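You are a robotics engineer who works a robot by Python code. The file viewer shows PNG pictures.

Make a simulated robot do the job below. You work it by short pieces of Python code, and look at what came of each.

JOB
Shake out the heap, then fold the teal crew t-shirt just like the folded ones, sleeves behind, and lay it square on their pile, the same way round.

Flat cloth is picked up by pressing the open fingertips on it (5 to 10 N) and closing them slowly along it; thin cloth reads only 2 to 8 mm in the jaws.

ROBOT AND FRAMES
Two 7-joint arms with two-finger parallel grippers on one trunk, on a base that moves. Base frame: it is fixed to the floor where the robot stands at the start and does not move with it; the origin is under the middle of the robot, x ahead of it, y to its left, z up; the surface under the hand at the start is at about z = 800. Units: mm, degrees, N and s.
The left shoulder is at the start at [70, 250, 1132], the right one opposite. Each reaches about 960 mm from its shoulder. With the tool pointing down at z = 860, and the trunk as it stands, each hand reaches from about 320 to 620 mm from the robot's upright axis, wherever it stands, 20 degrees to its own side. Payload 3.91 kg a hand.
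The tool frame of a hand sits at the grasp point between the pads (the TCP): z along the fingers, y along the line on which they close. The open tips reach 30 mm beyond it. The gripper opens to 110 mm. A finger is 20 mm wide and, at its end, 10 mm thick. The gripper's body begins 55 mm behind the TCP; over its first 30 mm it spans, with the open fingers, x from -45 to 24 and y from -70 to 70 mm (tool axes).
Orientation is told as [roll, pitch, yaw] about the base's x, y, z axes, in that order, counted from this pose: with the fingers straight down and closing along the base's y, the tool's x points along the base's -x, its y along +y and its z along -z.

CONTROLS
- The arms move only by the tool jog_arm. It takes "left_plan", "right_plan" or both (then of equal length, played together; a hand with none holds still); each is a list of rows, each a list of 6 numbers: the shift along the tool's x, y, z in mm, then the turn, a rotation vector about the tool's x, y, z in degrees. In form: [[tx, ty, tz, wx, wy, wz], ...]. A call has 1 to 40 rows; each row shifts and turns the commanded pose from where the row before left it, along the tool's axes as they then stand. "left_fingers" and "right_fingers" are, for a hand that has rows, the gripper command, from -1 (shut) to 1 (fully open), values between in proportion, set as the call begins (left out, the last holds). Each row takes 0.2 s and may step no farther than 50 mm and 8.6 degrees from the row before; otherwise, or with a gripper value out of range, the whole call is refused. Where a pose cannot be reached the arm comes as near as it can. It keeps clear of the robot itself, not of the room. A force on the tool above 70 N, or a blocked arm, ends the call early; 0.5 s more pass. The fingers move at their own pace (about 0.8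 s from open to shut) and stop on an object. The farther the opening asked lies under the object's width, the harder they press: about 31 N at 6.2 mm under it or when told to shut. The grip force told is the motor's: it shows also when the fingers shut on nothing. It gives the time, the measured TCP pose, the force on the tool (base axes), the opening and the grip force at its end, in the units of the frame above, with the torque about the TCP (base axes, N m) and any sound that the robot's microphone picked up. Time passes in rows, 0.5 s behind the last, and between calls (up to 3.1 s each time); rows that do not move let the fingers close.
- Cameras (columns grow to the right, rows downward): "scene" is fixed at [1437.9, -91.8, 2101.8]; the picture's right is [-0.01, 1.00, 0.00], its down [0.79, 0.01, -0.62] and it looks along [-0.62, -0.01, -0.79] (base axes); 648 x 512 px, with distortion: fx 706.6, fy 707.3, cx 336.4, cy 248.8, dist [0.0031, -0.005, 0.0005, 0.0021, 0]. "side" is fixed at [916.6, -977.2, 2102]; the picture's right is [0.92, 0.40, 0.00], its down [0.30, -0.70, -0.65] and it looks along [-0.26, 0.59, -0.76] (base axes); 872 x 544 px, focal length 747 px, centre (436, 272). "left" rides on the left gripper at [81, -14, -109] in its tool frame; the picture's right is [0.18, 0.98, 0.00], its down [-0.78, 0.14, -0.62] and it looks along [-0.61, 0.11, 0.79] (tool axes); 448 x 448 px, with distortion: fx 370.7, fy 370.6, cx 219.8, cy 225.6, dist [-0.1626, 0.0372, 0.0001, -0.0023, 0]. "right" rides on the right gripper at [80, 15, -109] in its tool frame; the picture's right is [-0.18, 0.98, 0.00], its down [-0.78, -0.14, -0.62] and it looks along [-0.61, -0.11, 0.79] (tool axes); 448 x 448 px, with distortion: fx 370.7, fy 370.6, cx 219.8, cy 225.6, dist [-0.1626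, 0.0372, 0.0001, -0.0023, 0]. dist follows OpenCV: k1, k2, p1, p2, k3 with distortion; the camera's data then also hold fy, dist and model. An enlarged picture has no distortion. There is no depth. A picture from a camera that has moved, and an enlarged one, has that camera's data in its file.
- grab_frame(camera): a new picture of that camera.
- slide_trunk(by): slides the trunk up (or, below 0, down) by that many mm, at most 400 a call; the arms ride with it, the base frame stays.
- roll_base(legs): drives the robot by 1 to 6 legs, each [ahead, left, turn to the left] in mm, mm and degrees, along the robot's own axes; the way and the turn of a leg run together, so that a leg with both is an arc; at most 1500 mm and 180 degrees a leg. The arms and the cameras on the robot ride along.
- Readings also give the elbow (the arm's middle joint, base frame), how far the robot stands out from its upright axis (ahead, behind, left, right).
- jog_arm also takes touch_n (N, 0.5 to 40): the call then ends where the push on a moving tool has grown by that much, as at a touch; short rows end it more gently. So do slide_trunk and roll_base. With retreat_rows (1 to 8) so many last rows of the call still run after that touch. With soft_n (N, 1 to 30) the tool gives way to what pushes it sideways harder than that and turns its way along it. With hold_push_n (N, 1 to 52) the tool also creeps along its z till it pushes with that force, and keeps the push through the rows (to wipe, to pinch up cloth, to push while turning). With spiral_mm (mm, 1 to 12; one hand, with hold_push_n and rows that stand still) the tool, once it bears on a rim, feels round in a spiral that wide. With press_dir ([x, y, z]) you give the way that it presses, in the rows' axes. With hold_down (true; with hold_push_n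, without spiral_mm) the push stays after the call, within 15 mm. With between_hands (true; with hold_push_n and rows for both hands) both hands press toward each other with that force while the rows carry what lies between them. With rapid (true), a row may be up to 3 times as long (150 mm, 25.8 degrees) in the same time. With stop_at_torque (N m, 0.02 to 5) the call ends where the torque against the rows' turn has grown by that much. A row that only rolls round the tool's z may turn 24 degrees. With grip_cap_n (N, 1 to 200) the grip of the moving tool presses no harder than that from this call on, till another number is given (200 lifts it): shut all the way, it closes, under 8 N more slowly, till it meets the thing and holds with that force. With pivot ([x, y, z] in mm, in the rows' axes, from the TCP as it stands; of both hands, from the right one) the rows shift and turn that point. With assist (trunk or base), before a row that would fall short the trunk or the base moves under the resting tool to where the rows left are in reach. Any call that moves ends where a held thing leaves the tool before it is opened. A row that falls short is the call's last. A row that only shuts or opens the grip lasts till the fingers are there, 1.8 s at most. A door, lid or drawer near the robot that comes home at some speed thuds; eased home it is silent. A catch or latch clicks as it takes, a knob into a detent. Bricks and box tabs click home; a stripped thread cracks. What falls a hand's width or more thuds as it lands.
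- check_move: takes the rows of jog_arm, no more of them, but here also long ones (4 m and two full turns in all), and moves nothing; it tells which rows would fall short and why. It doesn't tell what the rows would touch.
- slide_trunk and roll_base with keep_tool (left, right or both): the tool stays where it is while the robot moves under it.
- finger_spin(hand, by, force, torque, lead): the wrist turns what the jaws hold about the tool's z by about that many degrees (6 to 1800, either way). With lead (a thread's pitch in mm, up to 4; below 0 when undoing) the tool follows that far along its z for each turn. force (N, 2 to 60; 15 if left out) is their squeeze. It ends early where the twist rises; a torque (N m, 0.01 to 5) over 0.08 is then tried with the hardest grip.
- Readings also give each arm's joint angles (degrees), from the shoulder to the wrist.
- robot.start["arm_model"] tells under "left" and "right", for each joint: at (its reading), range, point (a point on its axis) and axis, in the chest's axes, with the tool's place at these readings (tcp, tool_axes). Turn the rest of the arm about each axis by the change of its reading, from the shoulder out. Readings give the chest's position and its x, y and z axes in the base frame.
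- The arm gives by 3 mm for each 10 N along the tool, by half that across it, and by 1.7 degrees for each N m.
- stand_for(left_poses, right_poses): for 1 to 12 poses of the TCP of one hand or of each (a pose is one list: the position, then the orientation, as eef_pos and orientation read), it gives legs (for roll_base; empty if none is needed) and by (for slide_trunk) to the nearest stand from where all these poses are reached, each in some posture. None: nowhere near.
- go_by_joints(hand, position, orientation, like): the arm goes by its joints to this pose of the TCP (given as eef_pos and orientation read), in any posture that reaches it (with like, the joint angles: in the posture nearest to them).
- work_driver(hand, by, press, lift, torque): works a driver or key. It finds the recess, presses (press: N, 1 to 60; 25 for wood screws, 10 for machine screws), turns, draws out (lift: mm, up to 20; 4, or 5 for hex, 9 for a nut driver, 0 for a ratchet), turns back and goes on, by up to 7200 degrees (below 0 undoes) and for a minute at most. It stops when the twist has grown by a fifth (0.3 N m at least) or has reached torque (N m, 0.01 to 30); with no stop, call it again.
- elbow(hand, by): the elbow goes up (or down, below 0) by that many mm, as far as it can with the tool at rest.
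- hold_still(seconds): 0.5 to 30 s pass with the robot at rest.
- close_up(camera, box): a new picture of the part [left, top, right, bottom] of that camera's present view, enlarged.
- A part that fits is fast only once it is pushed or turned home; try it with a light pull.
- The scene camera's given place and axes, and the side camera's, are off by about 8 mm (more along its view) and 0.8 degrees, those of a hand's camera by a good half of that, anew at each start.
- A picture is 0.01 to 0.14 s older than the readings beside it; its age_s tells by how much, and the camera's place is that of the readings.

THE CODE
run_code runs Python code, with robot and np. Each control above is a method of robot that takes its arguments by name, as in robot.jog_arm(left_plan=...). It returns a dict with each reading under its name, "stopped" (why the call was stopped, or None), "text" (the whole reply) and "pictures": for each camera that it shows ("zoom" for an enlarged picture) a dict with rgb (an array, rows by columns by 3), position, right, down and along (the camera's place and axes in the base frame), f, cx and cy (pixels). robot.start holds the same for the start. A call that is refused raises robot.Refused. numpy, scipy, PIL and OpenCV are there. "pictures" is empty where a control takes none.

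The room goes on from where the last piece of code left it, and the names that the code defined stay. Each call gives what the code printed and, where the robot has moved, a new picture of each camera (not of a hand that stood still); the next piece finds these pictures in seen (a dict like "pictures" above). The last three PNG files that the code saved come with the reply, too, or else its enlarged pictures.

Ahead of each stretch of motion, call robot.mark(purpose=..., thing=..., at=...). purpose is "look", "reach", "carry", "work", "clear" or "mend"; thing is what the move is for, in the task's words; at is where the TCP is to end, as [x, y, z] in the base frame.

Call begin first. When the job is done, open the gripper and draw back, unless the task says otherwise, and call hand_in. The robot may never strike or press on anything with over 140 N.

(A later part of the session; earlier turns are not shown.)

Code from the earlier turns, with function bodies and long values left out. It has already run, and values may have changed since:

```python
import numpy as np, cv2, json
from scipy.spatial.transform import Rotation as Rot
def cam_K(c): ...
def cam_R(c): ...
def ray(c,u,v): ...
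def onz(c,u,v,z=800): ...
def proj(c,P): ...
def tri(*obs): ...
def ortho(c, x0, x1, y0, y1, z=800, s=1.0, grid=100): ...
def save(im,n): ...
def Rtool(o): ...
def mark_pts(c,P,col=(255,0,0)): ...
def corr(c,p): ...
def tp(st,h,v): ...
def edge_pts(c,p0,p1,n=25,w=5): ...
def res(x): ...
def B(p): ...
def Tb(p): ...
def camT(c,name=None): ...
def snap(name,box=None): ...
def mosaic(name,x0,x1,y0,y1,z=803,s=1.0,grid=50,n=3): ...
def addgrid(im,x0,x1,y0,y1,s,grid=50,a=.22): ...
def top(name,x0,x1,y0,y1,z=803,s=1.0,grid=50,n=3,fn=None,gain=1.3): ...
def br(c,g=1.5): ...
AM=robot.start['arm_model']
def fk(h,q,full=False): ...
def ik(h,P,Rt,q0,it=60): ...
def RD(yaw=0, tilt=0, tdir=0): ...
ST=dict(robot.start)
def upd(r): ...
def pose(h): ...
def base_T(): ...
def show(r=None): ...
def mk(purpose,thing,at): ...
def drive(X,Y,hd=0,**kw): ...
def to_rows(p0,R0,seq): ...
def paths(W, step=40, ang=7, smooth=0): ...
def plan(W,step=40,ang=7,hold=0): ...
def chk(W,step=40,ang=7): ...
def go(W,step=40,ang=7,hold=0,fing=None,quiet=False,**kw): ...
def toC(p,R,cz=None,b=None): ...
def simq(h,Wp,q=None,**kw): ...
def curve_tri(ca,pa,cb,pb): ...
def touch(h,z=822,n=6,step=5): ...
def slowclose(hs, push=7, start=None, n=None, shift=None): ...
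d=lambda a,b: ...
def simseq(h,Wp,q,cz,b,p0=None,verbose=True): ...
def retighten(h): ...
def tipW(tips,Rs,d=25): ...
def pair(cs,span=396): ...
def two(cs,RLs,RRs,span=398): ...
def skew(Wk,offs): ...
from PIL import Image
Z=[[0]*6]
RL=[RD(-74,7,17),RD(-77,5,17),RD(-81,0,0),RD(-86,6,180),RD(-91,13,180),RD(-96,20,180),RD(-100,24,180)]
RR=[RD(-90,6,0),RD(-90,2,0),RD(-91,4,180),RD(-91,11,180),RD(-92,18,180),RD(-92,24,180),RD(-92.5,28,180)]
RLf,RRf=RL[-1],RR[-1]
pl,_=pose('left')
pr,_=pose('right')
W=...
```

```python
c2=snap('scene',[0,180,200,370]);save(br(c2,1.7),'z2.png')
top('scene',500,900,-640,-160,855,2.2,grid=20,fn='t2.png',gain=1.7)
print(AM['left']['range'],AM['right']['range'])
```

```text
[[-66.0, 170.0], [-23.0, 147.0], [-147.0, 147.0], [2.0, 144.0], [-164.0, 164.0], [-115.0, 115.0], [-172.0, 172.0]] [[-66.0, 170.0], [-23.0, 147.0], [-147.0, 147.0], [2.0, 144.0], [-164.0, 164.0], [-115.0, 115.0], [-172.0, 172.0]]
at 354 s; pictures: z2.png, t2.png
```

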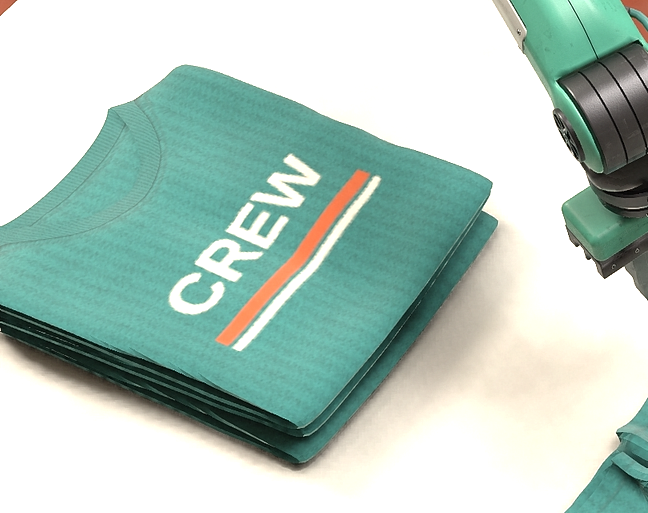

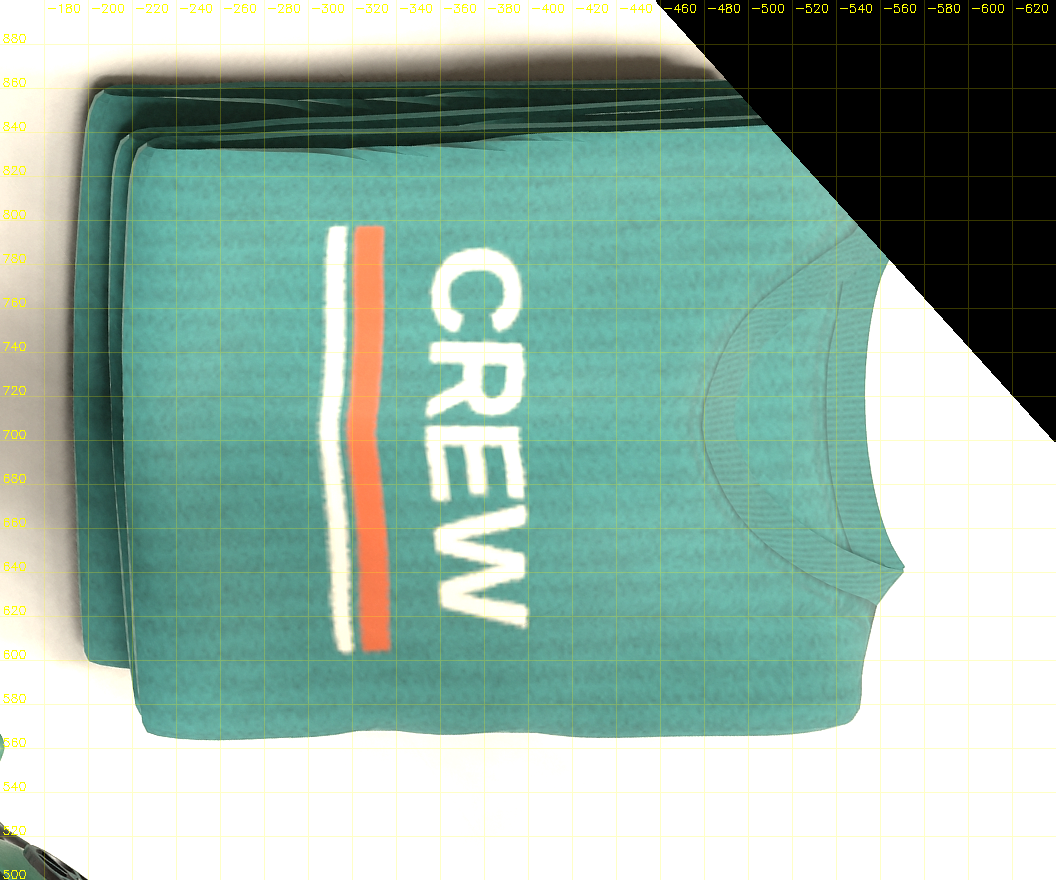

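```python
def hold2(Y,z,lean,xn=585,xf=790,yl=-180,yr=-180,d=30,out=0):
    # tips at (x,Y,z); lean>0: fingers point toward +Y ; left = near, right = far
    Rl=RD(yl,abs(lean),90 if lean>=0 else -90);Rr=RD(yr,abs(lean),90 if lean>=0 else -90)
    if out: Rr=Rot.from_euler('y',-out,degrees=True).as_matrix()@Rr
    return (np.array([xn,Y,z],float)-Rl[:,2]*d,Rl),(np.array([xf,Y,z],float)-Rr[:,2]*d,Rr)
seq=[(-5,870,7),(-5,803,7),(-60,900,20),(-130,1090,10),(0,1060,-5),(150,950,-20),(245,830,-32),(280,803,-18),(200,1000,-10),(100,1220,0)]
for b in [(105,235,0),(170,220,0),(170,200,10)]:
  for yl in (-180,0):
    print('base',b,'yl',yl)
    HH=[hold2(*s,yl=yl) for s in seq]
    for i,h in enumerate(('left','right')):
        if h=='right' and yl==0: continue
        p0=pose(h);p0=(p0[0]+[b[0]-105,b[1]-235,0],p0[1])
        simseq(h,[x[i] for x in HH],ST[h+'_joint angles'],1320,b,p0)
```

```text
base (105, 235, 0) yl -180
   left [585.   -8.7 899.8] [69, -22, -104, 56, 76, -82, -98] 
   left [585.   -8.7 832.8] [54, -22, -90, 48, 54, -84, -106] SHORT 5
   left [585.  -70.3 928.2] [66, -22, -94, 56, 66, -93, -95] SHORT 75
   left [ 585.  -135.2 1119.5] [92, -22, -94, 61, 92, -83, -89] SHORT 98
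   left [ 585.     2.6 1089.9] [89, -11, -95, 78, 90, -80, -90] SHORT 47
   left [585.  160.3 978.2] [78, 17, -101, 103, 76, -58, -92] 
   left [585.  260.9 855.4] [65, 33, -105, 100, 74, -37, -112] 
   left [585.  289.3 831.5] [67, 30, -109, 99, 68, -47, -104] 
   left [ 585.   205.2 1029.5] [85, 20, -100, 107, 82, -70, -92] 
   left [ 585.  100. 1250.] [104, 0, -88, 89, 104, -93, -91] 
   right [790.   -8.7 899.8] [76, 34, -102, 69, -88, 63, 34] 
   right [790.   -8.7 832.8] [70, 30, -103, 61, -88, 58, 30] 
   right [790.  -70.3 928.2] [73, 43, -95, 67, -75, 63, 18] 
   right [ 790.  -135.2 1119.5] [92, 50, -95, 75, -79, 82, 24] 
   right [ 790.     2.6 1089.9] [93, 34, -101, 79, -89, 85, 45] 
   right [790.  160.3 978.2] [85, 8, -109, 62, -97, 87, 57] 
   right [790.  260.9 855.4] [64, -22, -91, 14, -130, 88, 43] SHORT 9
   right [790.  289.3 831.5] [63, -22, -89, 12, -122, 78, 41] SHORT 6
   right [ 790.   205.2 1029.5] [74, 8, -79, 64, -113, 99, 54] 
   right [ 790.  100. 1250.] [87, 23, -66, 74, -99, 111, 50] 
base (105, 235, 0) yl 0
   left [585.   -8.7 899.8] [69, -22, -104, 55, 76, -82, 82] 
   left [585.   -8.7 832.8] [54, -22, -90, 48, 54, -84, 74] SHORT 5
   left [585.  -70.3 928.2] [66, -22, -94, 56, 66, -93, 85] SHORT 75
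   left [ 585.  -135.2 1119.5] [83, -22, -83, 61, 79, -91, 90] SHORT 100
   left [ 585.     2.6 1089.9] [79, -11, -84, 78, 78, -90, 88] SHORT 48
   left [585.  160.3 978.2] [65, 18, -87, 103, 69, -71, 83] 
   left [585.  260.9 855.4] [52, 34, -88, 100, 69, -48, 63] 
   left [585.  289.3 831.5] [55, 32, -92, 99, 63, -58, 69] 
   left [ 585.   205.2 1029.5] [72, 20, -85, 107, 74, -83, 86] 
   left [ 585.  100. 1250.] [93, -1, -75, 89, 93, -105, 91] 
base (170, 220, 0) yl -180
   left [585.   -8.7 899.8] [77, -21, -114, 70, 85, -75, -85] 
   left [585.   -8.7 832.8] [68, -22, -116, 62, 79, -73, -89] 
   left [585.  -70.3 928.2] [65, -22, -98, 64, 69, -96, -87] SHORT 59
   left [ 585.  -135.2 1119.5] [91, -22, -93, 69, 92, -86, -81] SHORT 83
   left [ 585.     2.6 1089.9] [91, -10, -97, 91, 90, -78, -80] SHORT 35
   left [585.  160.3 978.2] [81, 19, -107, 114, 70, -56, -80] 
   left [585.  260.9 855.4] [68, 35, -115, 110, 61, -32, -95] 
   left [585.  289.3 831.5] [70, 32, -117, 109, 59, -44, -91] 
   left [ 585.   205.2 1029.5] [88, 21, -105, 118, 79, -67, -81] 
   left [ 585.  100. 1250.] [107, 3, -88, 101, 108, -89, -81] 
   right [790.   -8.7 899.8] [76, 40, -104, 84, -94, 61, 46] 
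   right [790.   -8.7 832.8] [70, 36, -105, 77, -95, 56, 43] 
   right [790.  -70.3 928.2] [73, 50, -97, 84, -80, 59, 28] 
   right [ 790.  -135.2 1119.5] [92, 57, -95, 91, -80, 81, 33] 
   right [ 790.     2.6 1089.9] [93, 39, -101, 94, -91, 85, 55] 
   right [790.  160.3 978.2] [85, 11, -108, 77, -98, 89, 68] 
   right [790.  260.9 855.4] [70, -16, -116, 38, -102, 90, 61] 
   right [790.  289.3 831.5] [69, -13, -112, 41, -101, 79, 61] 
   right [ 790.   205.2 1029.5] [87, 11, -102, 79, -94, 86, 68] 
   right [ 790.  100. 1250.] [102, 29, -90, 89, -79, 96, 60] 
base (170, 220, 0) yl 0
   left [585.   -8.7 899.8] [74, -20, -111, 70, 82, -77, 94] 
   left [585.   -8.7 832.8] [68, -22, -116, 62, 79, -73, 91] 
   left [585.  -70.3 928.2] [65, -22, -98, 64, 69, -96, 93] SHORT 59
   left [ 585.  -135.2 1119.5] [92, -22, -94, 69, 94, -85, 99] SHORT 87
   left [ 585.     2.6 1089.9] [90, -10, -96, 91, 89, -79, 100] SHORT 35
   left [585.  160.3 978.2] [79, 19, -105, 114, 70, -57, 99] 
   left [585.  260.9 855.4] [67, 36, -113, 110, 61, -33, 83] 
   left [585.  289.3 831.5] [68, 33, -115, 109, 58, -46, 88] 
   left [ 585.   205.2 1029.5] [87, 21, -104, 118, 79, -68, 99] 
   left [ 585.  100. 1250.] [106, 2, -87, 101, 106, -90, 99] 
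base (170, 200, 10) yl -180
   left [585.   -8.7 899.8] [52, -22, -90, 69, 51, -96, -99] SHORT 9
   left [585.   -8.7 832.8] [45, -22, -90, 62, 43, -90, -104] SHORT 12
   left [585.  -70.3 928.2] [57, -22, -92, 70, 56, -99, -92] SHORT 93
   left [ 585.  -135.2 1119.5] [92, -22, -95, 74, 93, -80, -79] SHORT 137
   left [ 585.     2.6 1089.9] [91, -18, -97, 86, 91, -78, -86] SHORT 84
   left [585.  160.3 978.2] [80, 11, -106, 108, 75, -57, -90] 
   left [585.  260.9 855.4] [68, 27, -112, 104, 72, -35, -110] 
   left [585.  289.3 831.5] [70, 24, -116, 103, 66, -46, -103] 
   left [ 585.   205.2 1029.5] [88, 13, -104, 113, 82, -67, -89] 
   left [ 585.  100. 1250.] [107, -5, -87, 96, 107, -90, -88] 
   right [790.   -8.7 899.8] [76, 52, -106, 93, -96, 58, 52] 
   right [790.   -8.7 832.8] [70, 48, -107, 86, -98, 52, 50] 
   right [790.  -70.3 928.2] [74, 63, -100, 93, -81, 53, 32] 
   right [ 790.  -135.2 1119.5] [93, 72, -96, 100, -82, 81, 37] 
   right [ 790.     2.6 1089.9] [93, 52, -100, 103, -92, 86, 60] 
   right [790.  160.3 978.2] [84, 23, -107, 85, -99, 90, 75] 
   right [790.  260.9 855.4] [72, -3, -113, 51, -102, 92, 70] 
   right [790.  289.3 831.5] [70, 0, -109, 53, -102, 80, 70] 
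   right [ 790.   205.2 1029.5] [87, 23, -101, 87, -95, 87, 75] 
   right [ 790.  100. 1250.] [102, 42, -89, 97, -80, 98, 66] 
base (170, 200, 10) yl 0
   left [585.   -8.7 899.8] [52, -22, -90, 69, 51, -96, 81] SHORT 9
   left [585.   -8.7 832.8] [45, -22, -90, 62, 43, -90, 76] SHORT 12
   left [585.  -70.3 928.2] [57, -22, -92, 70, 56, -99, 88] SHORT 93
   left [ 585.  -135.2 1119.5] [91, -22, -93, 75, 91, -81, 100] SHORT 131
   left [ 585.     2.6 1089.9] [91, -18, -97, 86, 91, -78, 94] SHORT 82
   left [585.  160.3 978.2] [80, 11, -106, 108, 75, -57, 90] 
   left [585.  260.9 855.4] [68, 27, -112, 104, 72, -35, 70] 
   left [585.  289.3 831.5] [70, 24, -116, 103, 66, -46, 77] 
   left [ 585.   205.2 1029.5] [88, 13, -104, 113, 82, -67, 91] 
   left [ 585.  100. 1250.] [107, -5, -87, 96, 107, -89, 92]
at 354 s; pictures: none, as the robot has not moved
```

```python
mk('reach','hem corners',(790,-5,842))
r=drive(176,205,0)
print(r['stopped'],base_T())
l1,r1=hold2(40,890,5,xn=600,xf=785,yl=-15);l2,r2=hold2(-3,836,7,xn=586,xf=791,yl=0)
W={'left':[((680,190,945),RD(-60,2,90)),l1,l2],'right':[((760,-30,930),RD(-160,5,90)),(np.array([786,-10,895]),r2[1]),r2]}
c=chk(W,42,8)
if 'every row' in c['text']:
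    go(W,42,8,fing={'left':62,'right':56})
    cl=snap('left');cr=snap('right')
    im=np.hstack([br(cl,1.5),br(cr,1.5)]);save(np.array(Image.fromarray(im).resize((1792,896),Image.LANCZOS)),'h.png')
    top('side',400,1000,-100,720,808,1.3,fn='t1.png',gain=1.4)
```

```text
None (array([173.2, 202.9]), -0.07000000000000028)
rows 16
every row is in reach
left [585.6  -6.4 866.1] z [-0.01, 0.12, -0.99] y [-0.0, 0.99, 0.12] F [ 0.3  0.1 -0.2] open 62.6 grip 0.1 q [71, -17, -112, 73, 78, -76, 96] elb [ 600.3  317.3 1191.1]
right [791.7  -5.7 865.4] z [-0.0, 0.12, -0.99] y [0.0, -0.99, -0.12] F [ 0.1 -0.   0.9] open 56.6 grip 0.0 q [73, 37, -104, 83, -97, 59, 48] elb [ 560.2 -272.6 1217.9]
base (array([173.1, 202.9]), -0.07000000000000028) chest z 1318.4 t 359.2
at 359 s; pictures: scene, right, left, side, h.png, t1.png
```

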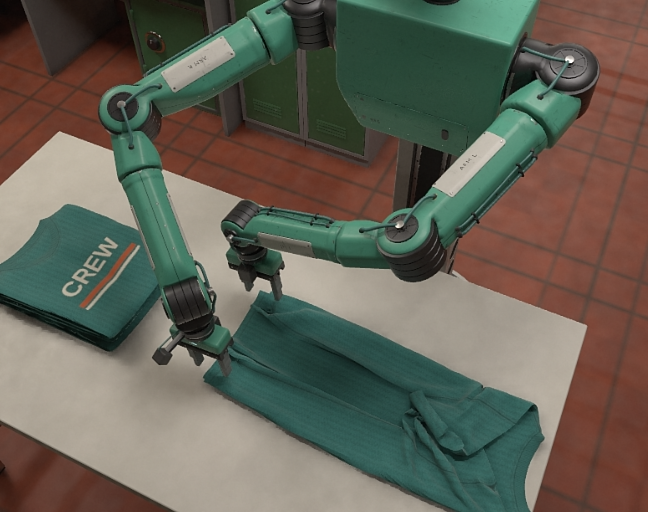

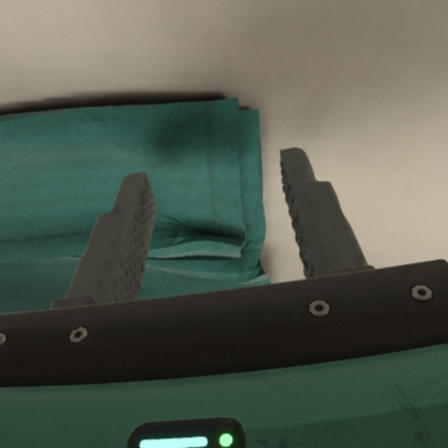

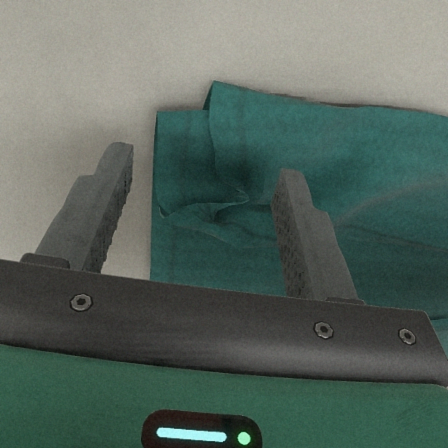

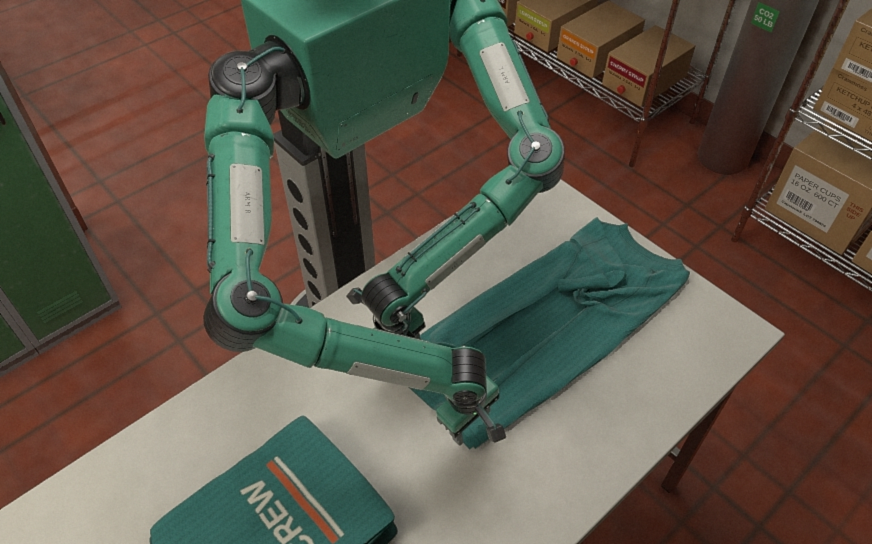

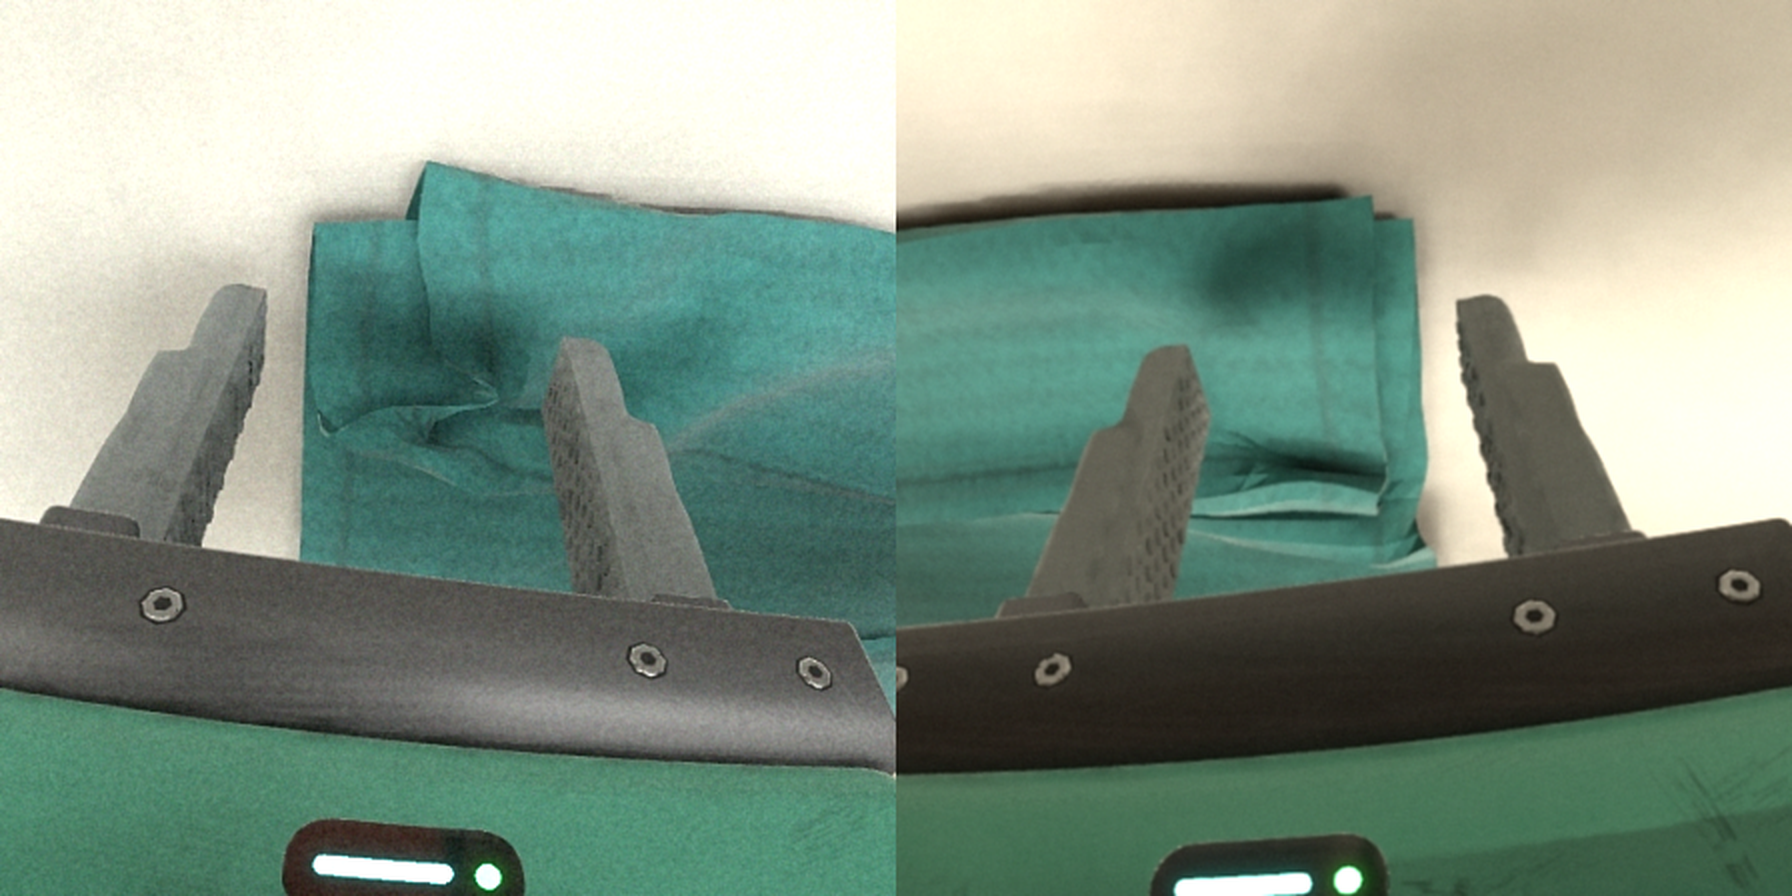

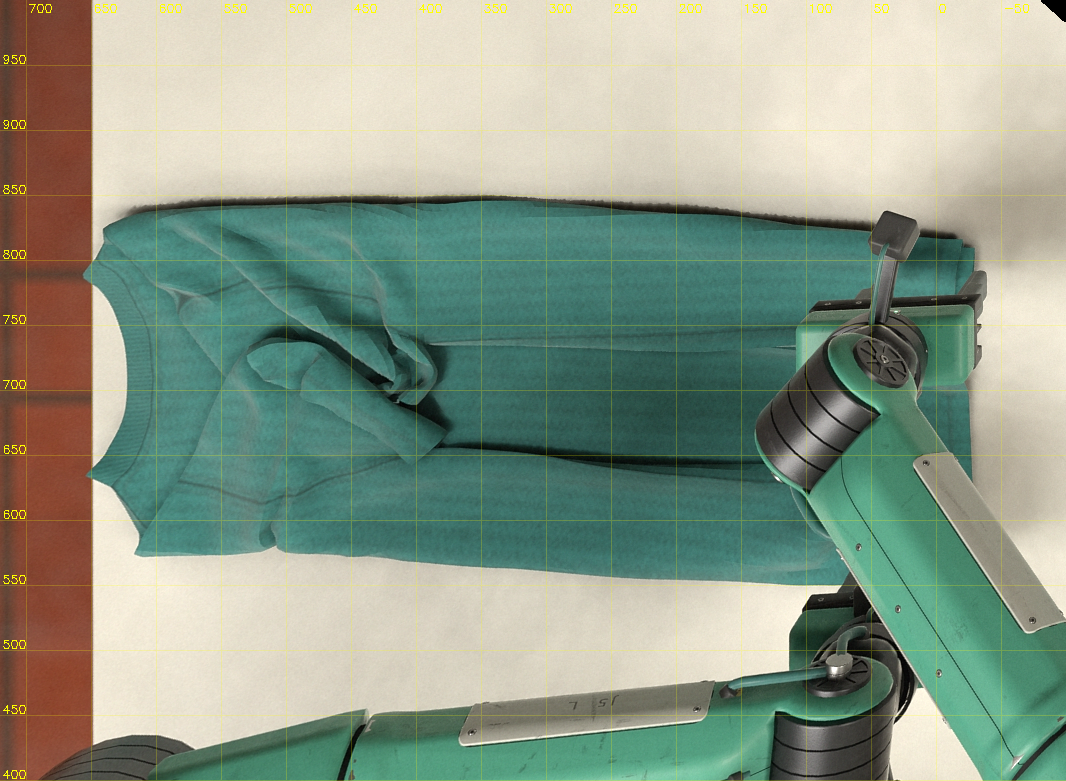

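```python
for uv in [(157,112),(154,160),(152,220),(213,82),(214,165)]:
    print('L',uv,onz(cl,*uv,803),onz(cl,*uv,812))
for uv in [(259,110),(262,170),(265,230),(238,99),(241,200)]:
    print('R',uv,onz(cr,*uv,805),onz(cr,*uv,814))
for h in ('left','right'):
    p,R=pose(h);o=ST[h+'_opening']/2;print(h,p+R[:,2]*30-R[:,1]*o,p+R[:,2]*30+R[:,1]*o)
```

```text
L (157, 112) [574.8 -30.6 803. ] [571.2 -30.7 812. ]
L (154, 160) [600.8 -29.9 803. ] [595.8 -30.1 812. ]
L (152, 220) [639.7 -28.1 803. ] [632.7 -28.4 812. ]
L (213, 82) [557.   -6.5 803. ] [554.4  -8.  812. ]
L (214, 165) [600.4   1.4 803. ] [595.4  -0.4 812. ]
R (259, 110) [807.5 -20.2 805. ] [810.9 -20.9 814. ]
R (262, 170) [775.1 -17.8 805. ] [780.3 -18.7 814. ]
R (265, 230) [735.1 -15.1 805. ] [742.4 -16.1 814. ]
R (238, 99) [814.  -11.3 805. ] [817.1 -12.5 814. ]
R (241, 200) [757.4  -4.2 805. ] [763.6  -5.8 814. ]
left [585.5 -33.8 832.5] [585.4  28.3 840.1]
right [791.7  26.1 839.1] [791.7 -30.1 832.1]
at 359 s; pictures: none, as the robot has not moved
```

```python
W={'left':[((589,-9,845),l2[1])],'right':[((789,-4,846),r2[1])]}
go(W,12,7,quiet=True)
r=upd(robot.jog_arm(left_plan=Z*5,right_plan=Z*5,hold_push_n=7));show(r)
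r=upd(robot.jog_arm(left_plan=Z*6,right_plan=Z*6,hold_push_n=7,left_fingers=-1,right_fingers=-1));show(r)
def hands(g=(1.7,1.7)):
    global cl,cr
    cl=snap('left');cr=snap('right')
    im=np.hstack([br(cl,g[0]),br(cr,g[1])]);save(np.array(Image.fromarray(im).resize((1792,896),Image.LANCZOS)),'h.png')
hands()
top('scene',400,1000,-100,720,808,1.3,fn='t2.png',gain=1.4)
```

```text
left [589.7  -7.5 834.4] z [0.0, 0.12, -0.99] y [-0.0, 0.99, 0.12] F [-0.1  0.9  5.1] open 62.3 grip 0.0 q [68, -18, -114, 69, 75, -74, 94] elb [ 591.3  313.1 1171.1]
right [789.2  -2.8 837.2] z [-0.0, 0.12, -0.99] y [-0.0, -0.99, -0.12] F [-1.2 -1.1  3.8] open 56.6 grip 0.8 q [71, 35, -104, 80, -98, 57, 48] elb [ 561.5 -263.5 1202. ]
base (array([173.1, 202.9]), -0.07000000000000028) chest z 1318.5 t 362.1
left [590.3  -7.2 833.1] z [0.0, 0.13, -0.99] y [-0.0, 0.99, 0.13] F [-0.2  1.   7.3] open 6.0 grip 8.4 q [68, -18, -114, 68, 75, -75, 94] elb [ 590.2  310.3 1170.1]
right [789.3  -1.5 836.3] z [0.0, 0.12, -0.99] y [0.0, -0.99, -0.12] F [-0.4 -0.2  7.1] open 6.2 grip 21.1 q [70, 35, -104, 80, -98, 57, 48] elb [ 562.3 -261.8 1201.1]
base (array([173.1, 202.9]), -0.07000000000000028) chest z 1318.4 t 368.3
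at 368 s; pictures: scene, right, left, side, h.png, t2.png
```

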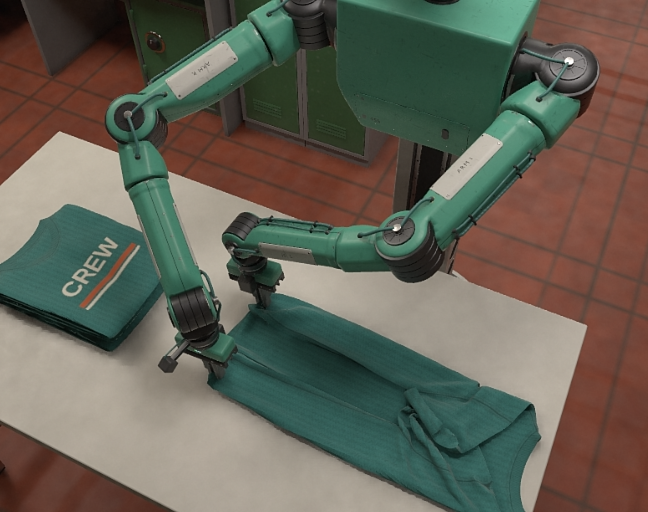

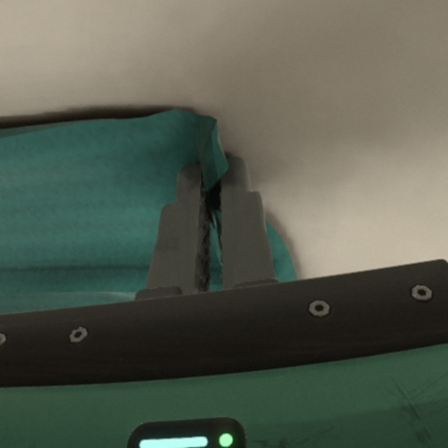

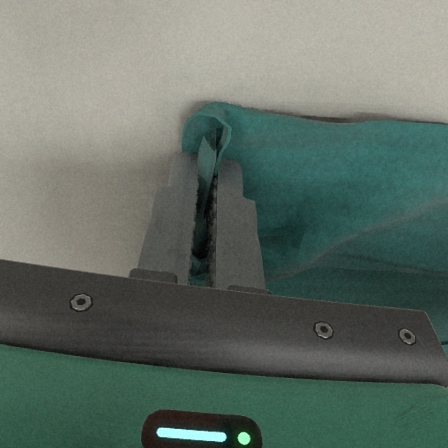

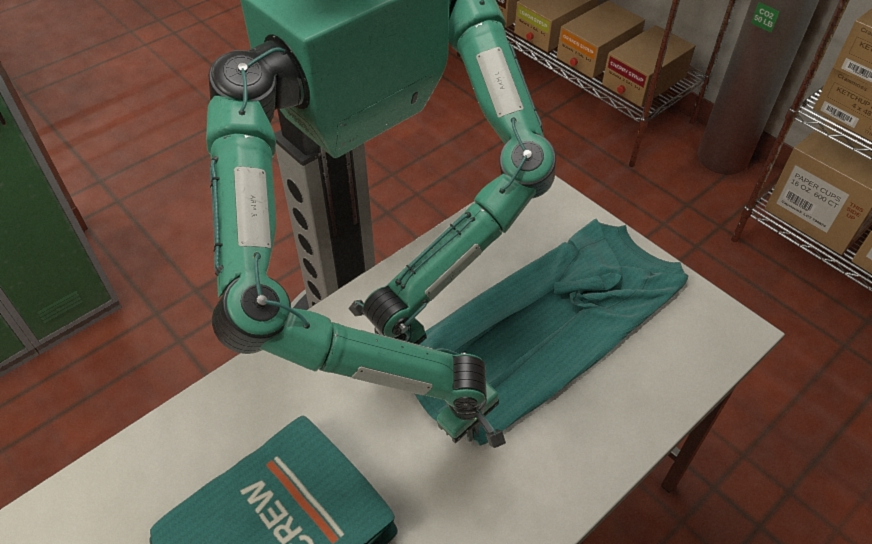

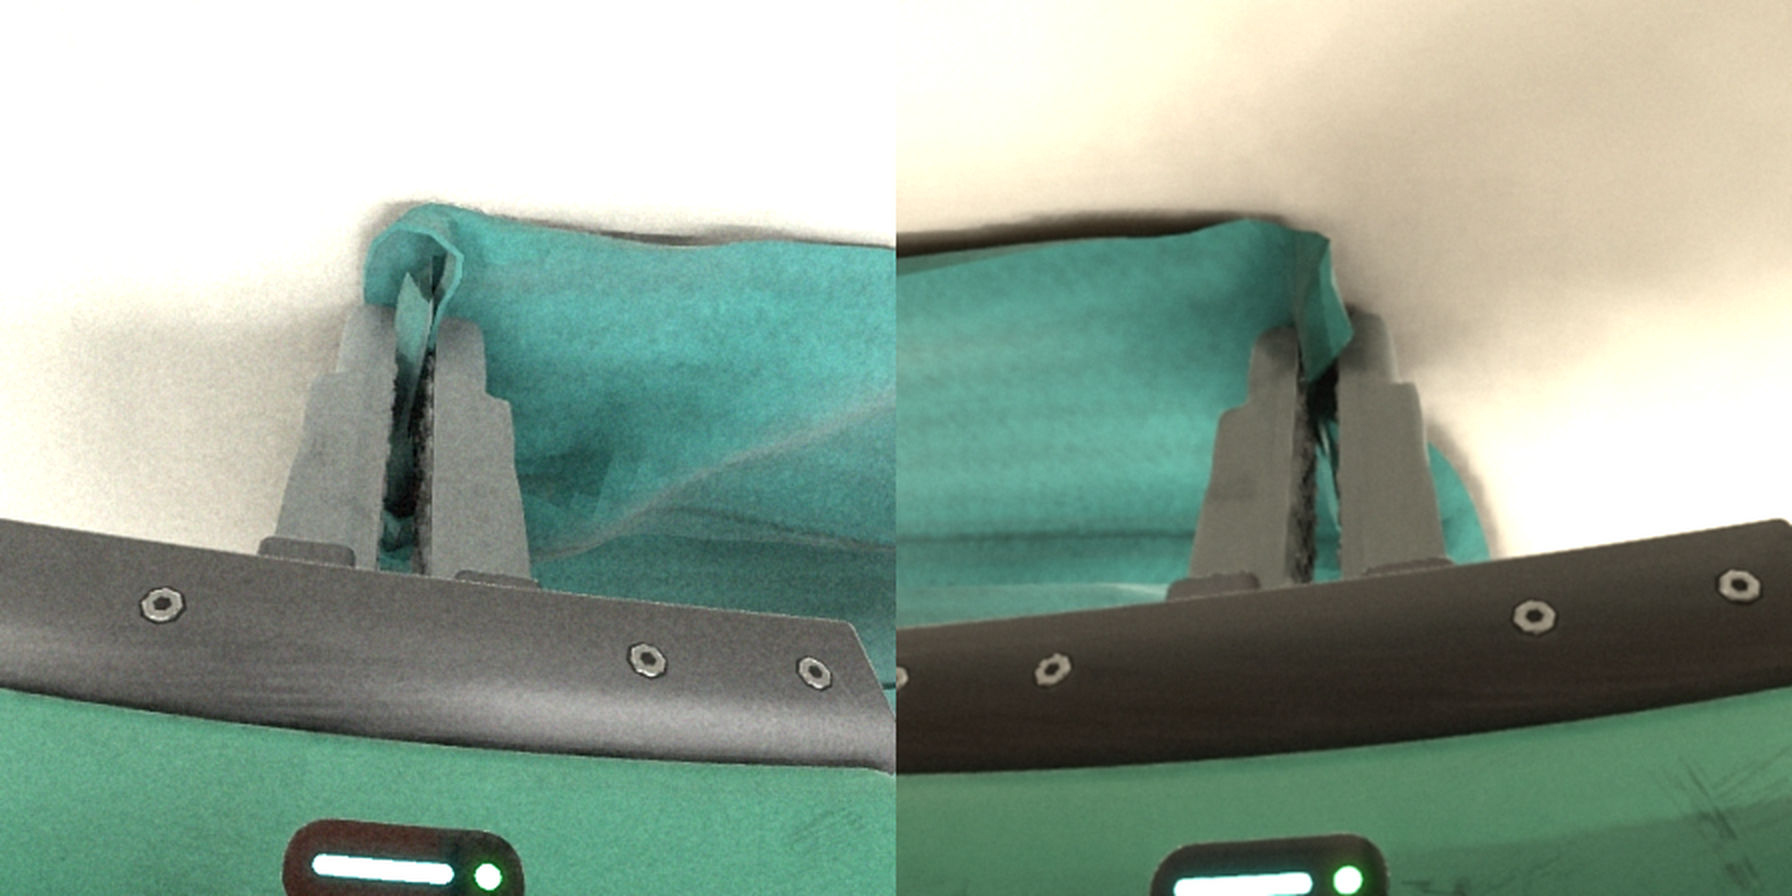

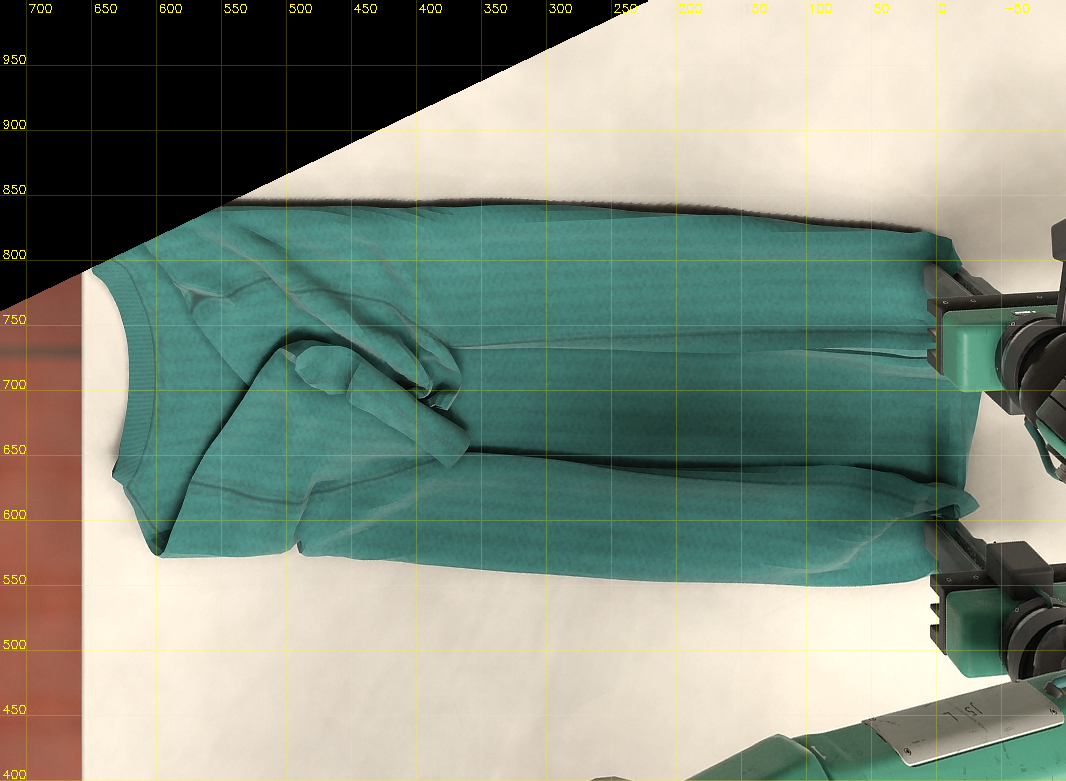

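```python
def HW(seq,**kw):
    HH=[hold2(*s[:3],xn=s[3],xf=s[4],yl=0,**kw) for s in seq]
    return {'left':[x[0] for x in HH],'right':[x[1] for x in HH]}
seq=[(-2,835,8,590,791),(0,900,10,592,799),(5,1000,10,594,803),(15,1070,6,596,805),(40,1105,0,596,805)]
W=HW(seq)
c=chk(W,[16,24,26,26,22],6)
if 'every row' in c['text']:
    mk('work','fold the hem up to the shoulders',(805,330,860))
    go(W,[16,24,26,26,22],6)
    hands()
    top('scene',400,1000,-100,720,808,1.3,fn='t2.png',gain=1.4)
    top('side',400,1000,-100,720,808,1.3,fn='t1.png',gain=1.4)
```

```text
rows 15
every row is in reach
left [ 594.8   41.4 1133. ] z [0.0, -0.0, -1.0] y [0.0, 1.0, 0.0] F [ 0.2 -0.1 -0.5] open 4.8 grip 30.5 q [91, -3, -90, 98, 91, -90, 102] elb [ 644.1  409.  1325. ]
right [ 805.6   39.  1133.1] z [-0.0, 0.0, -1.0] y [0.0, -1.0, -0.0] F [-0.  -0.1  0.4] open 5.5 grip 19.2 q [95, 35, -96, 92, -86, 86, 57] elb [ 583.2 -259.9 1348. ]
base (array([173.1, 202.9]), -0.07000000000000028) chest z 1318.3 t 371.8
at 372 s; pictures: scene, right, left, side, h.png, t2.png, t1.png
```

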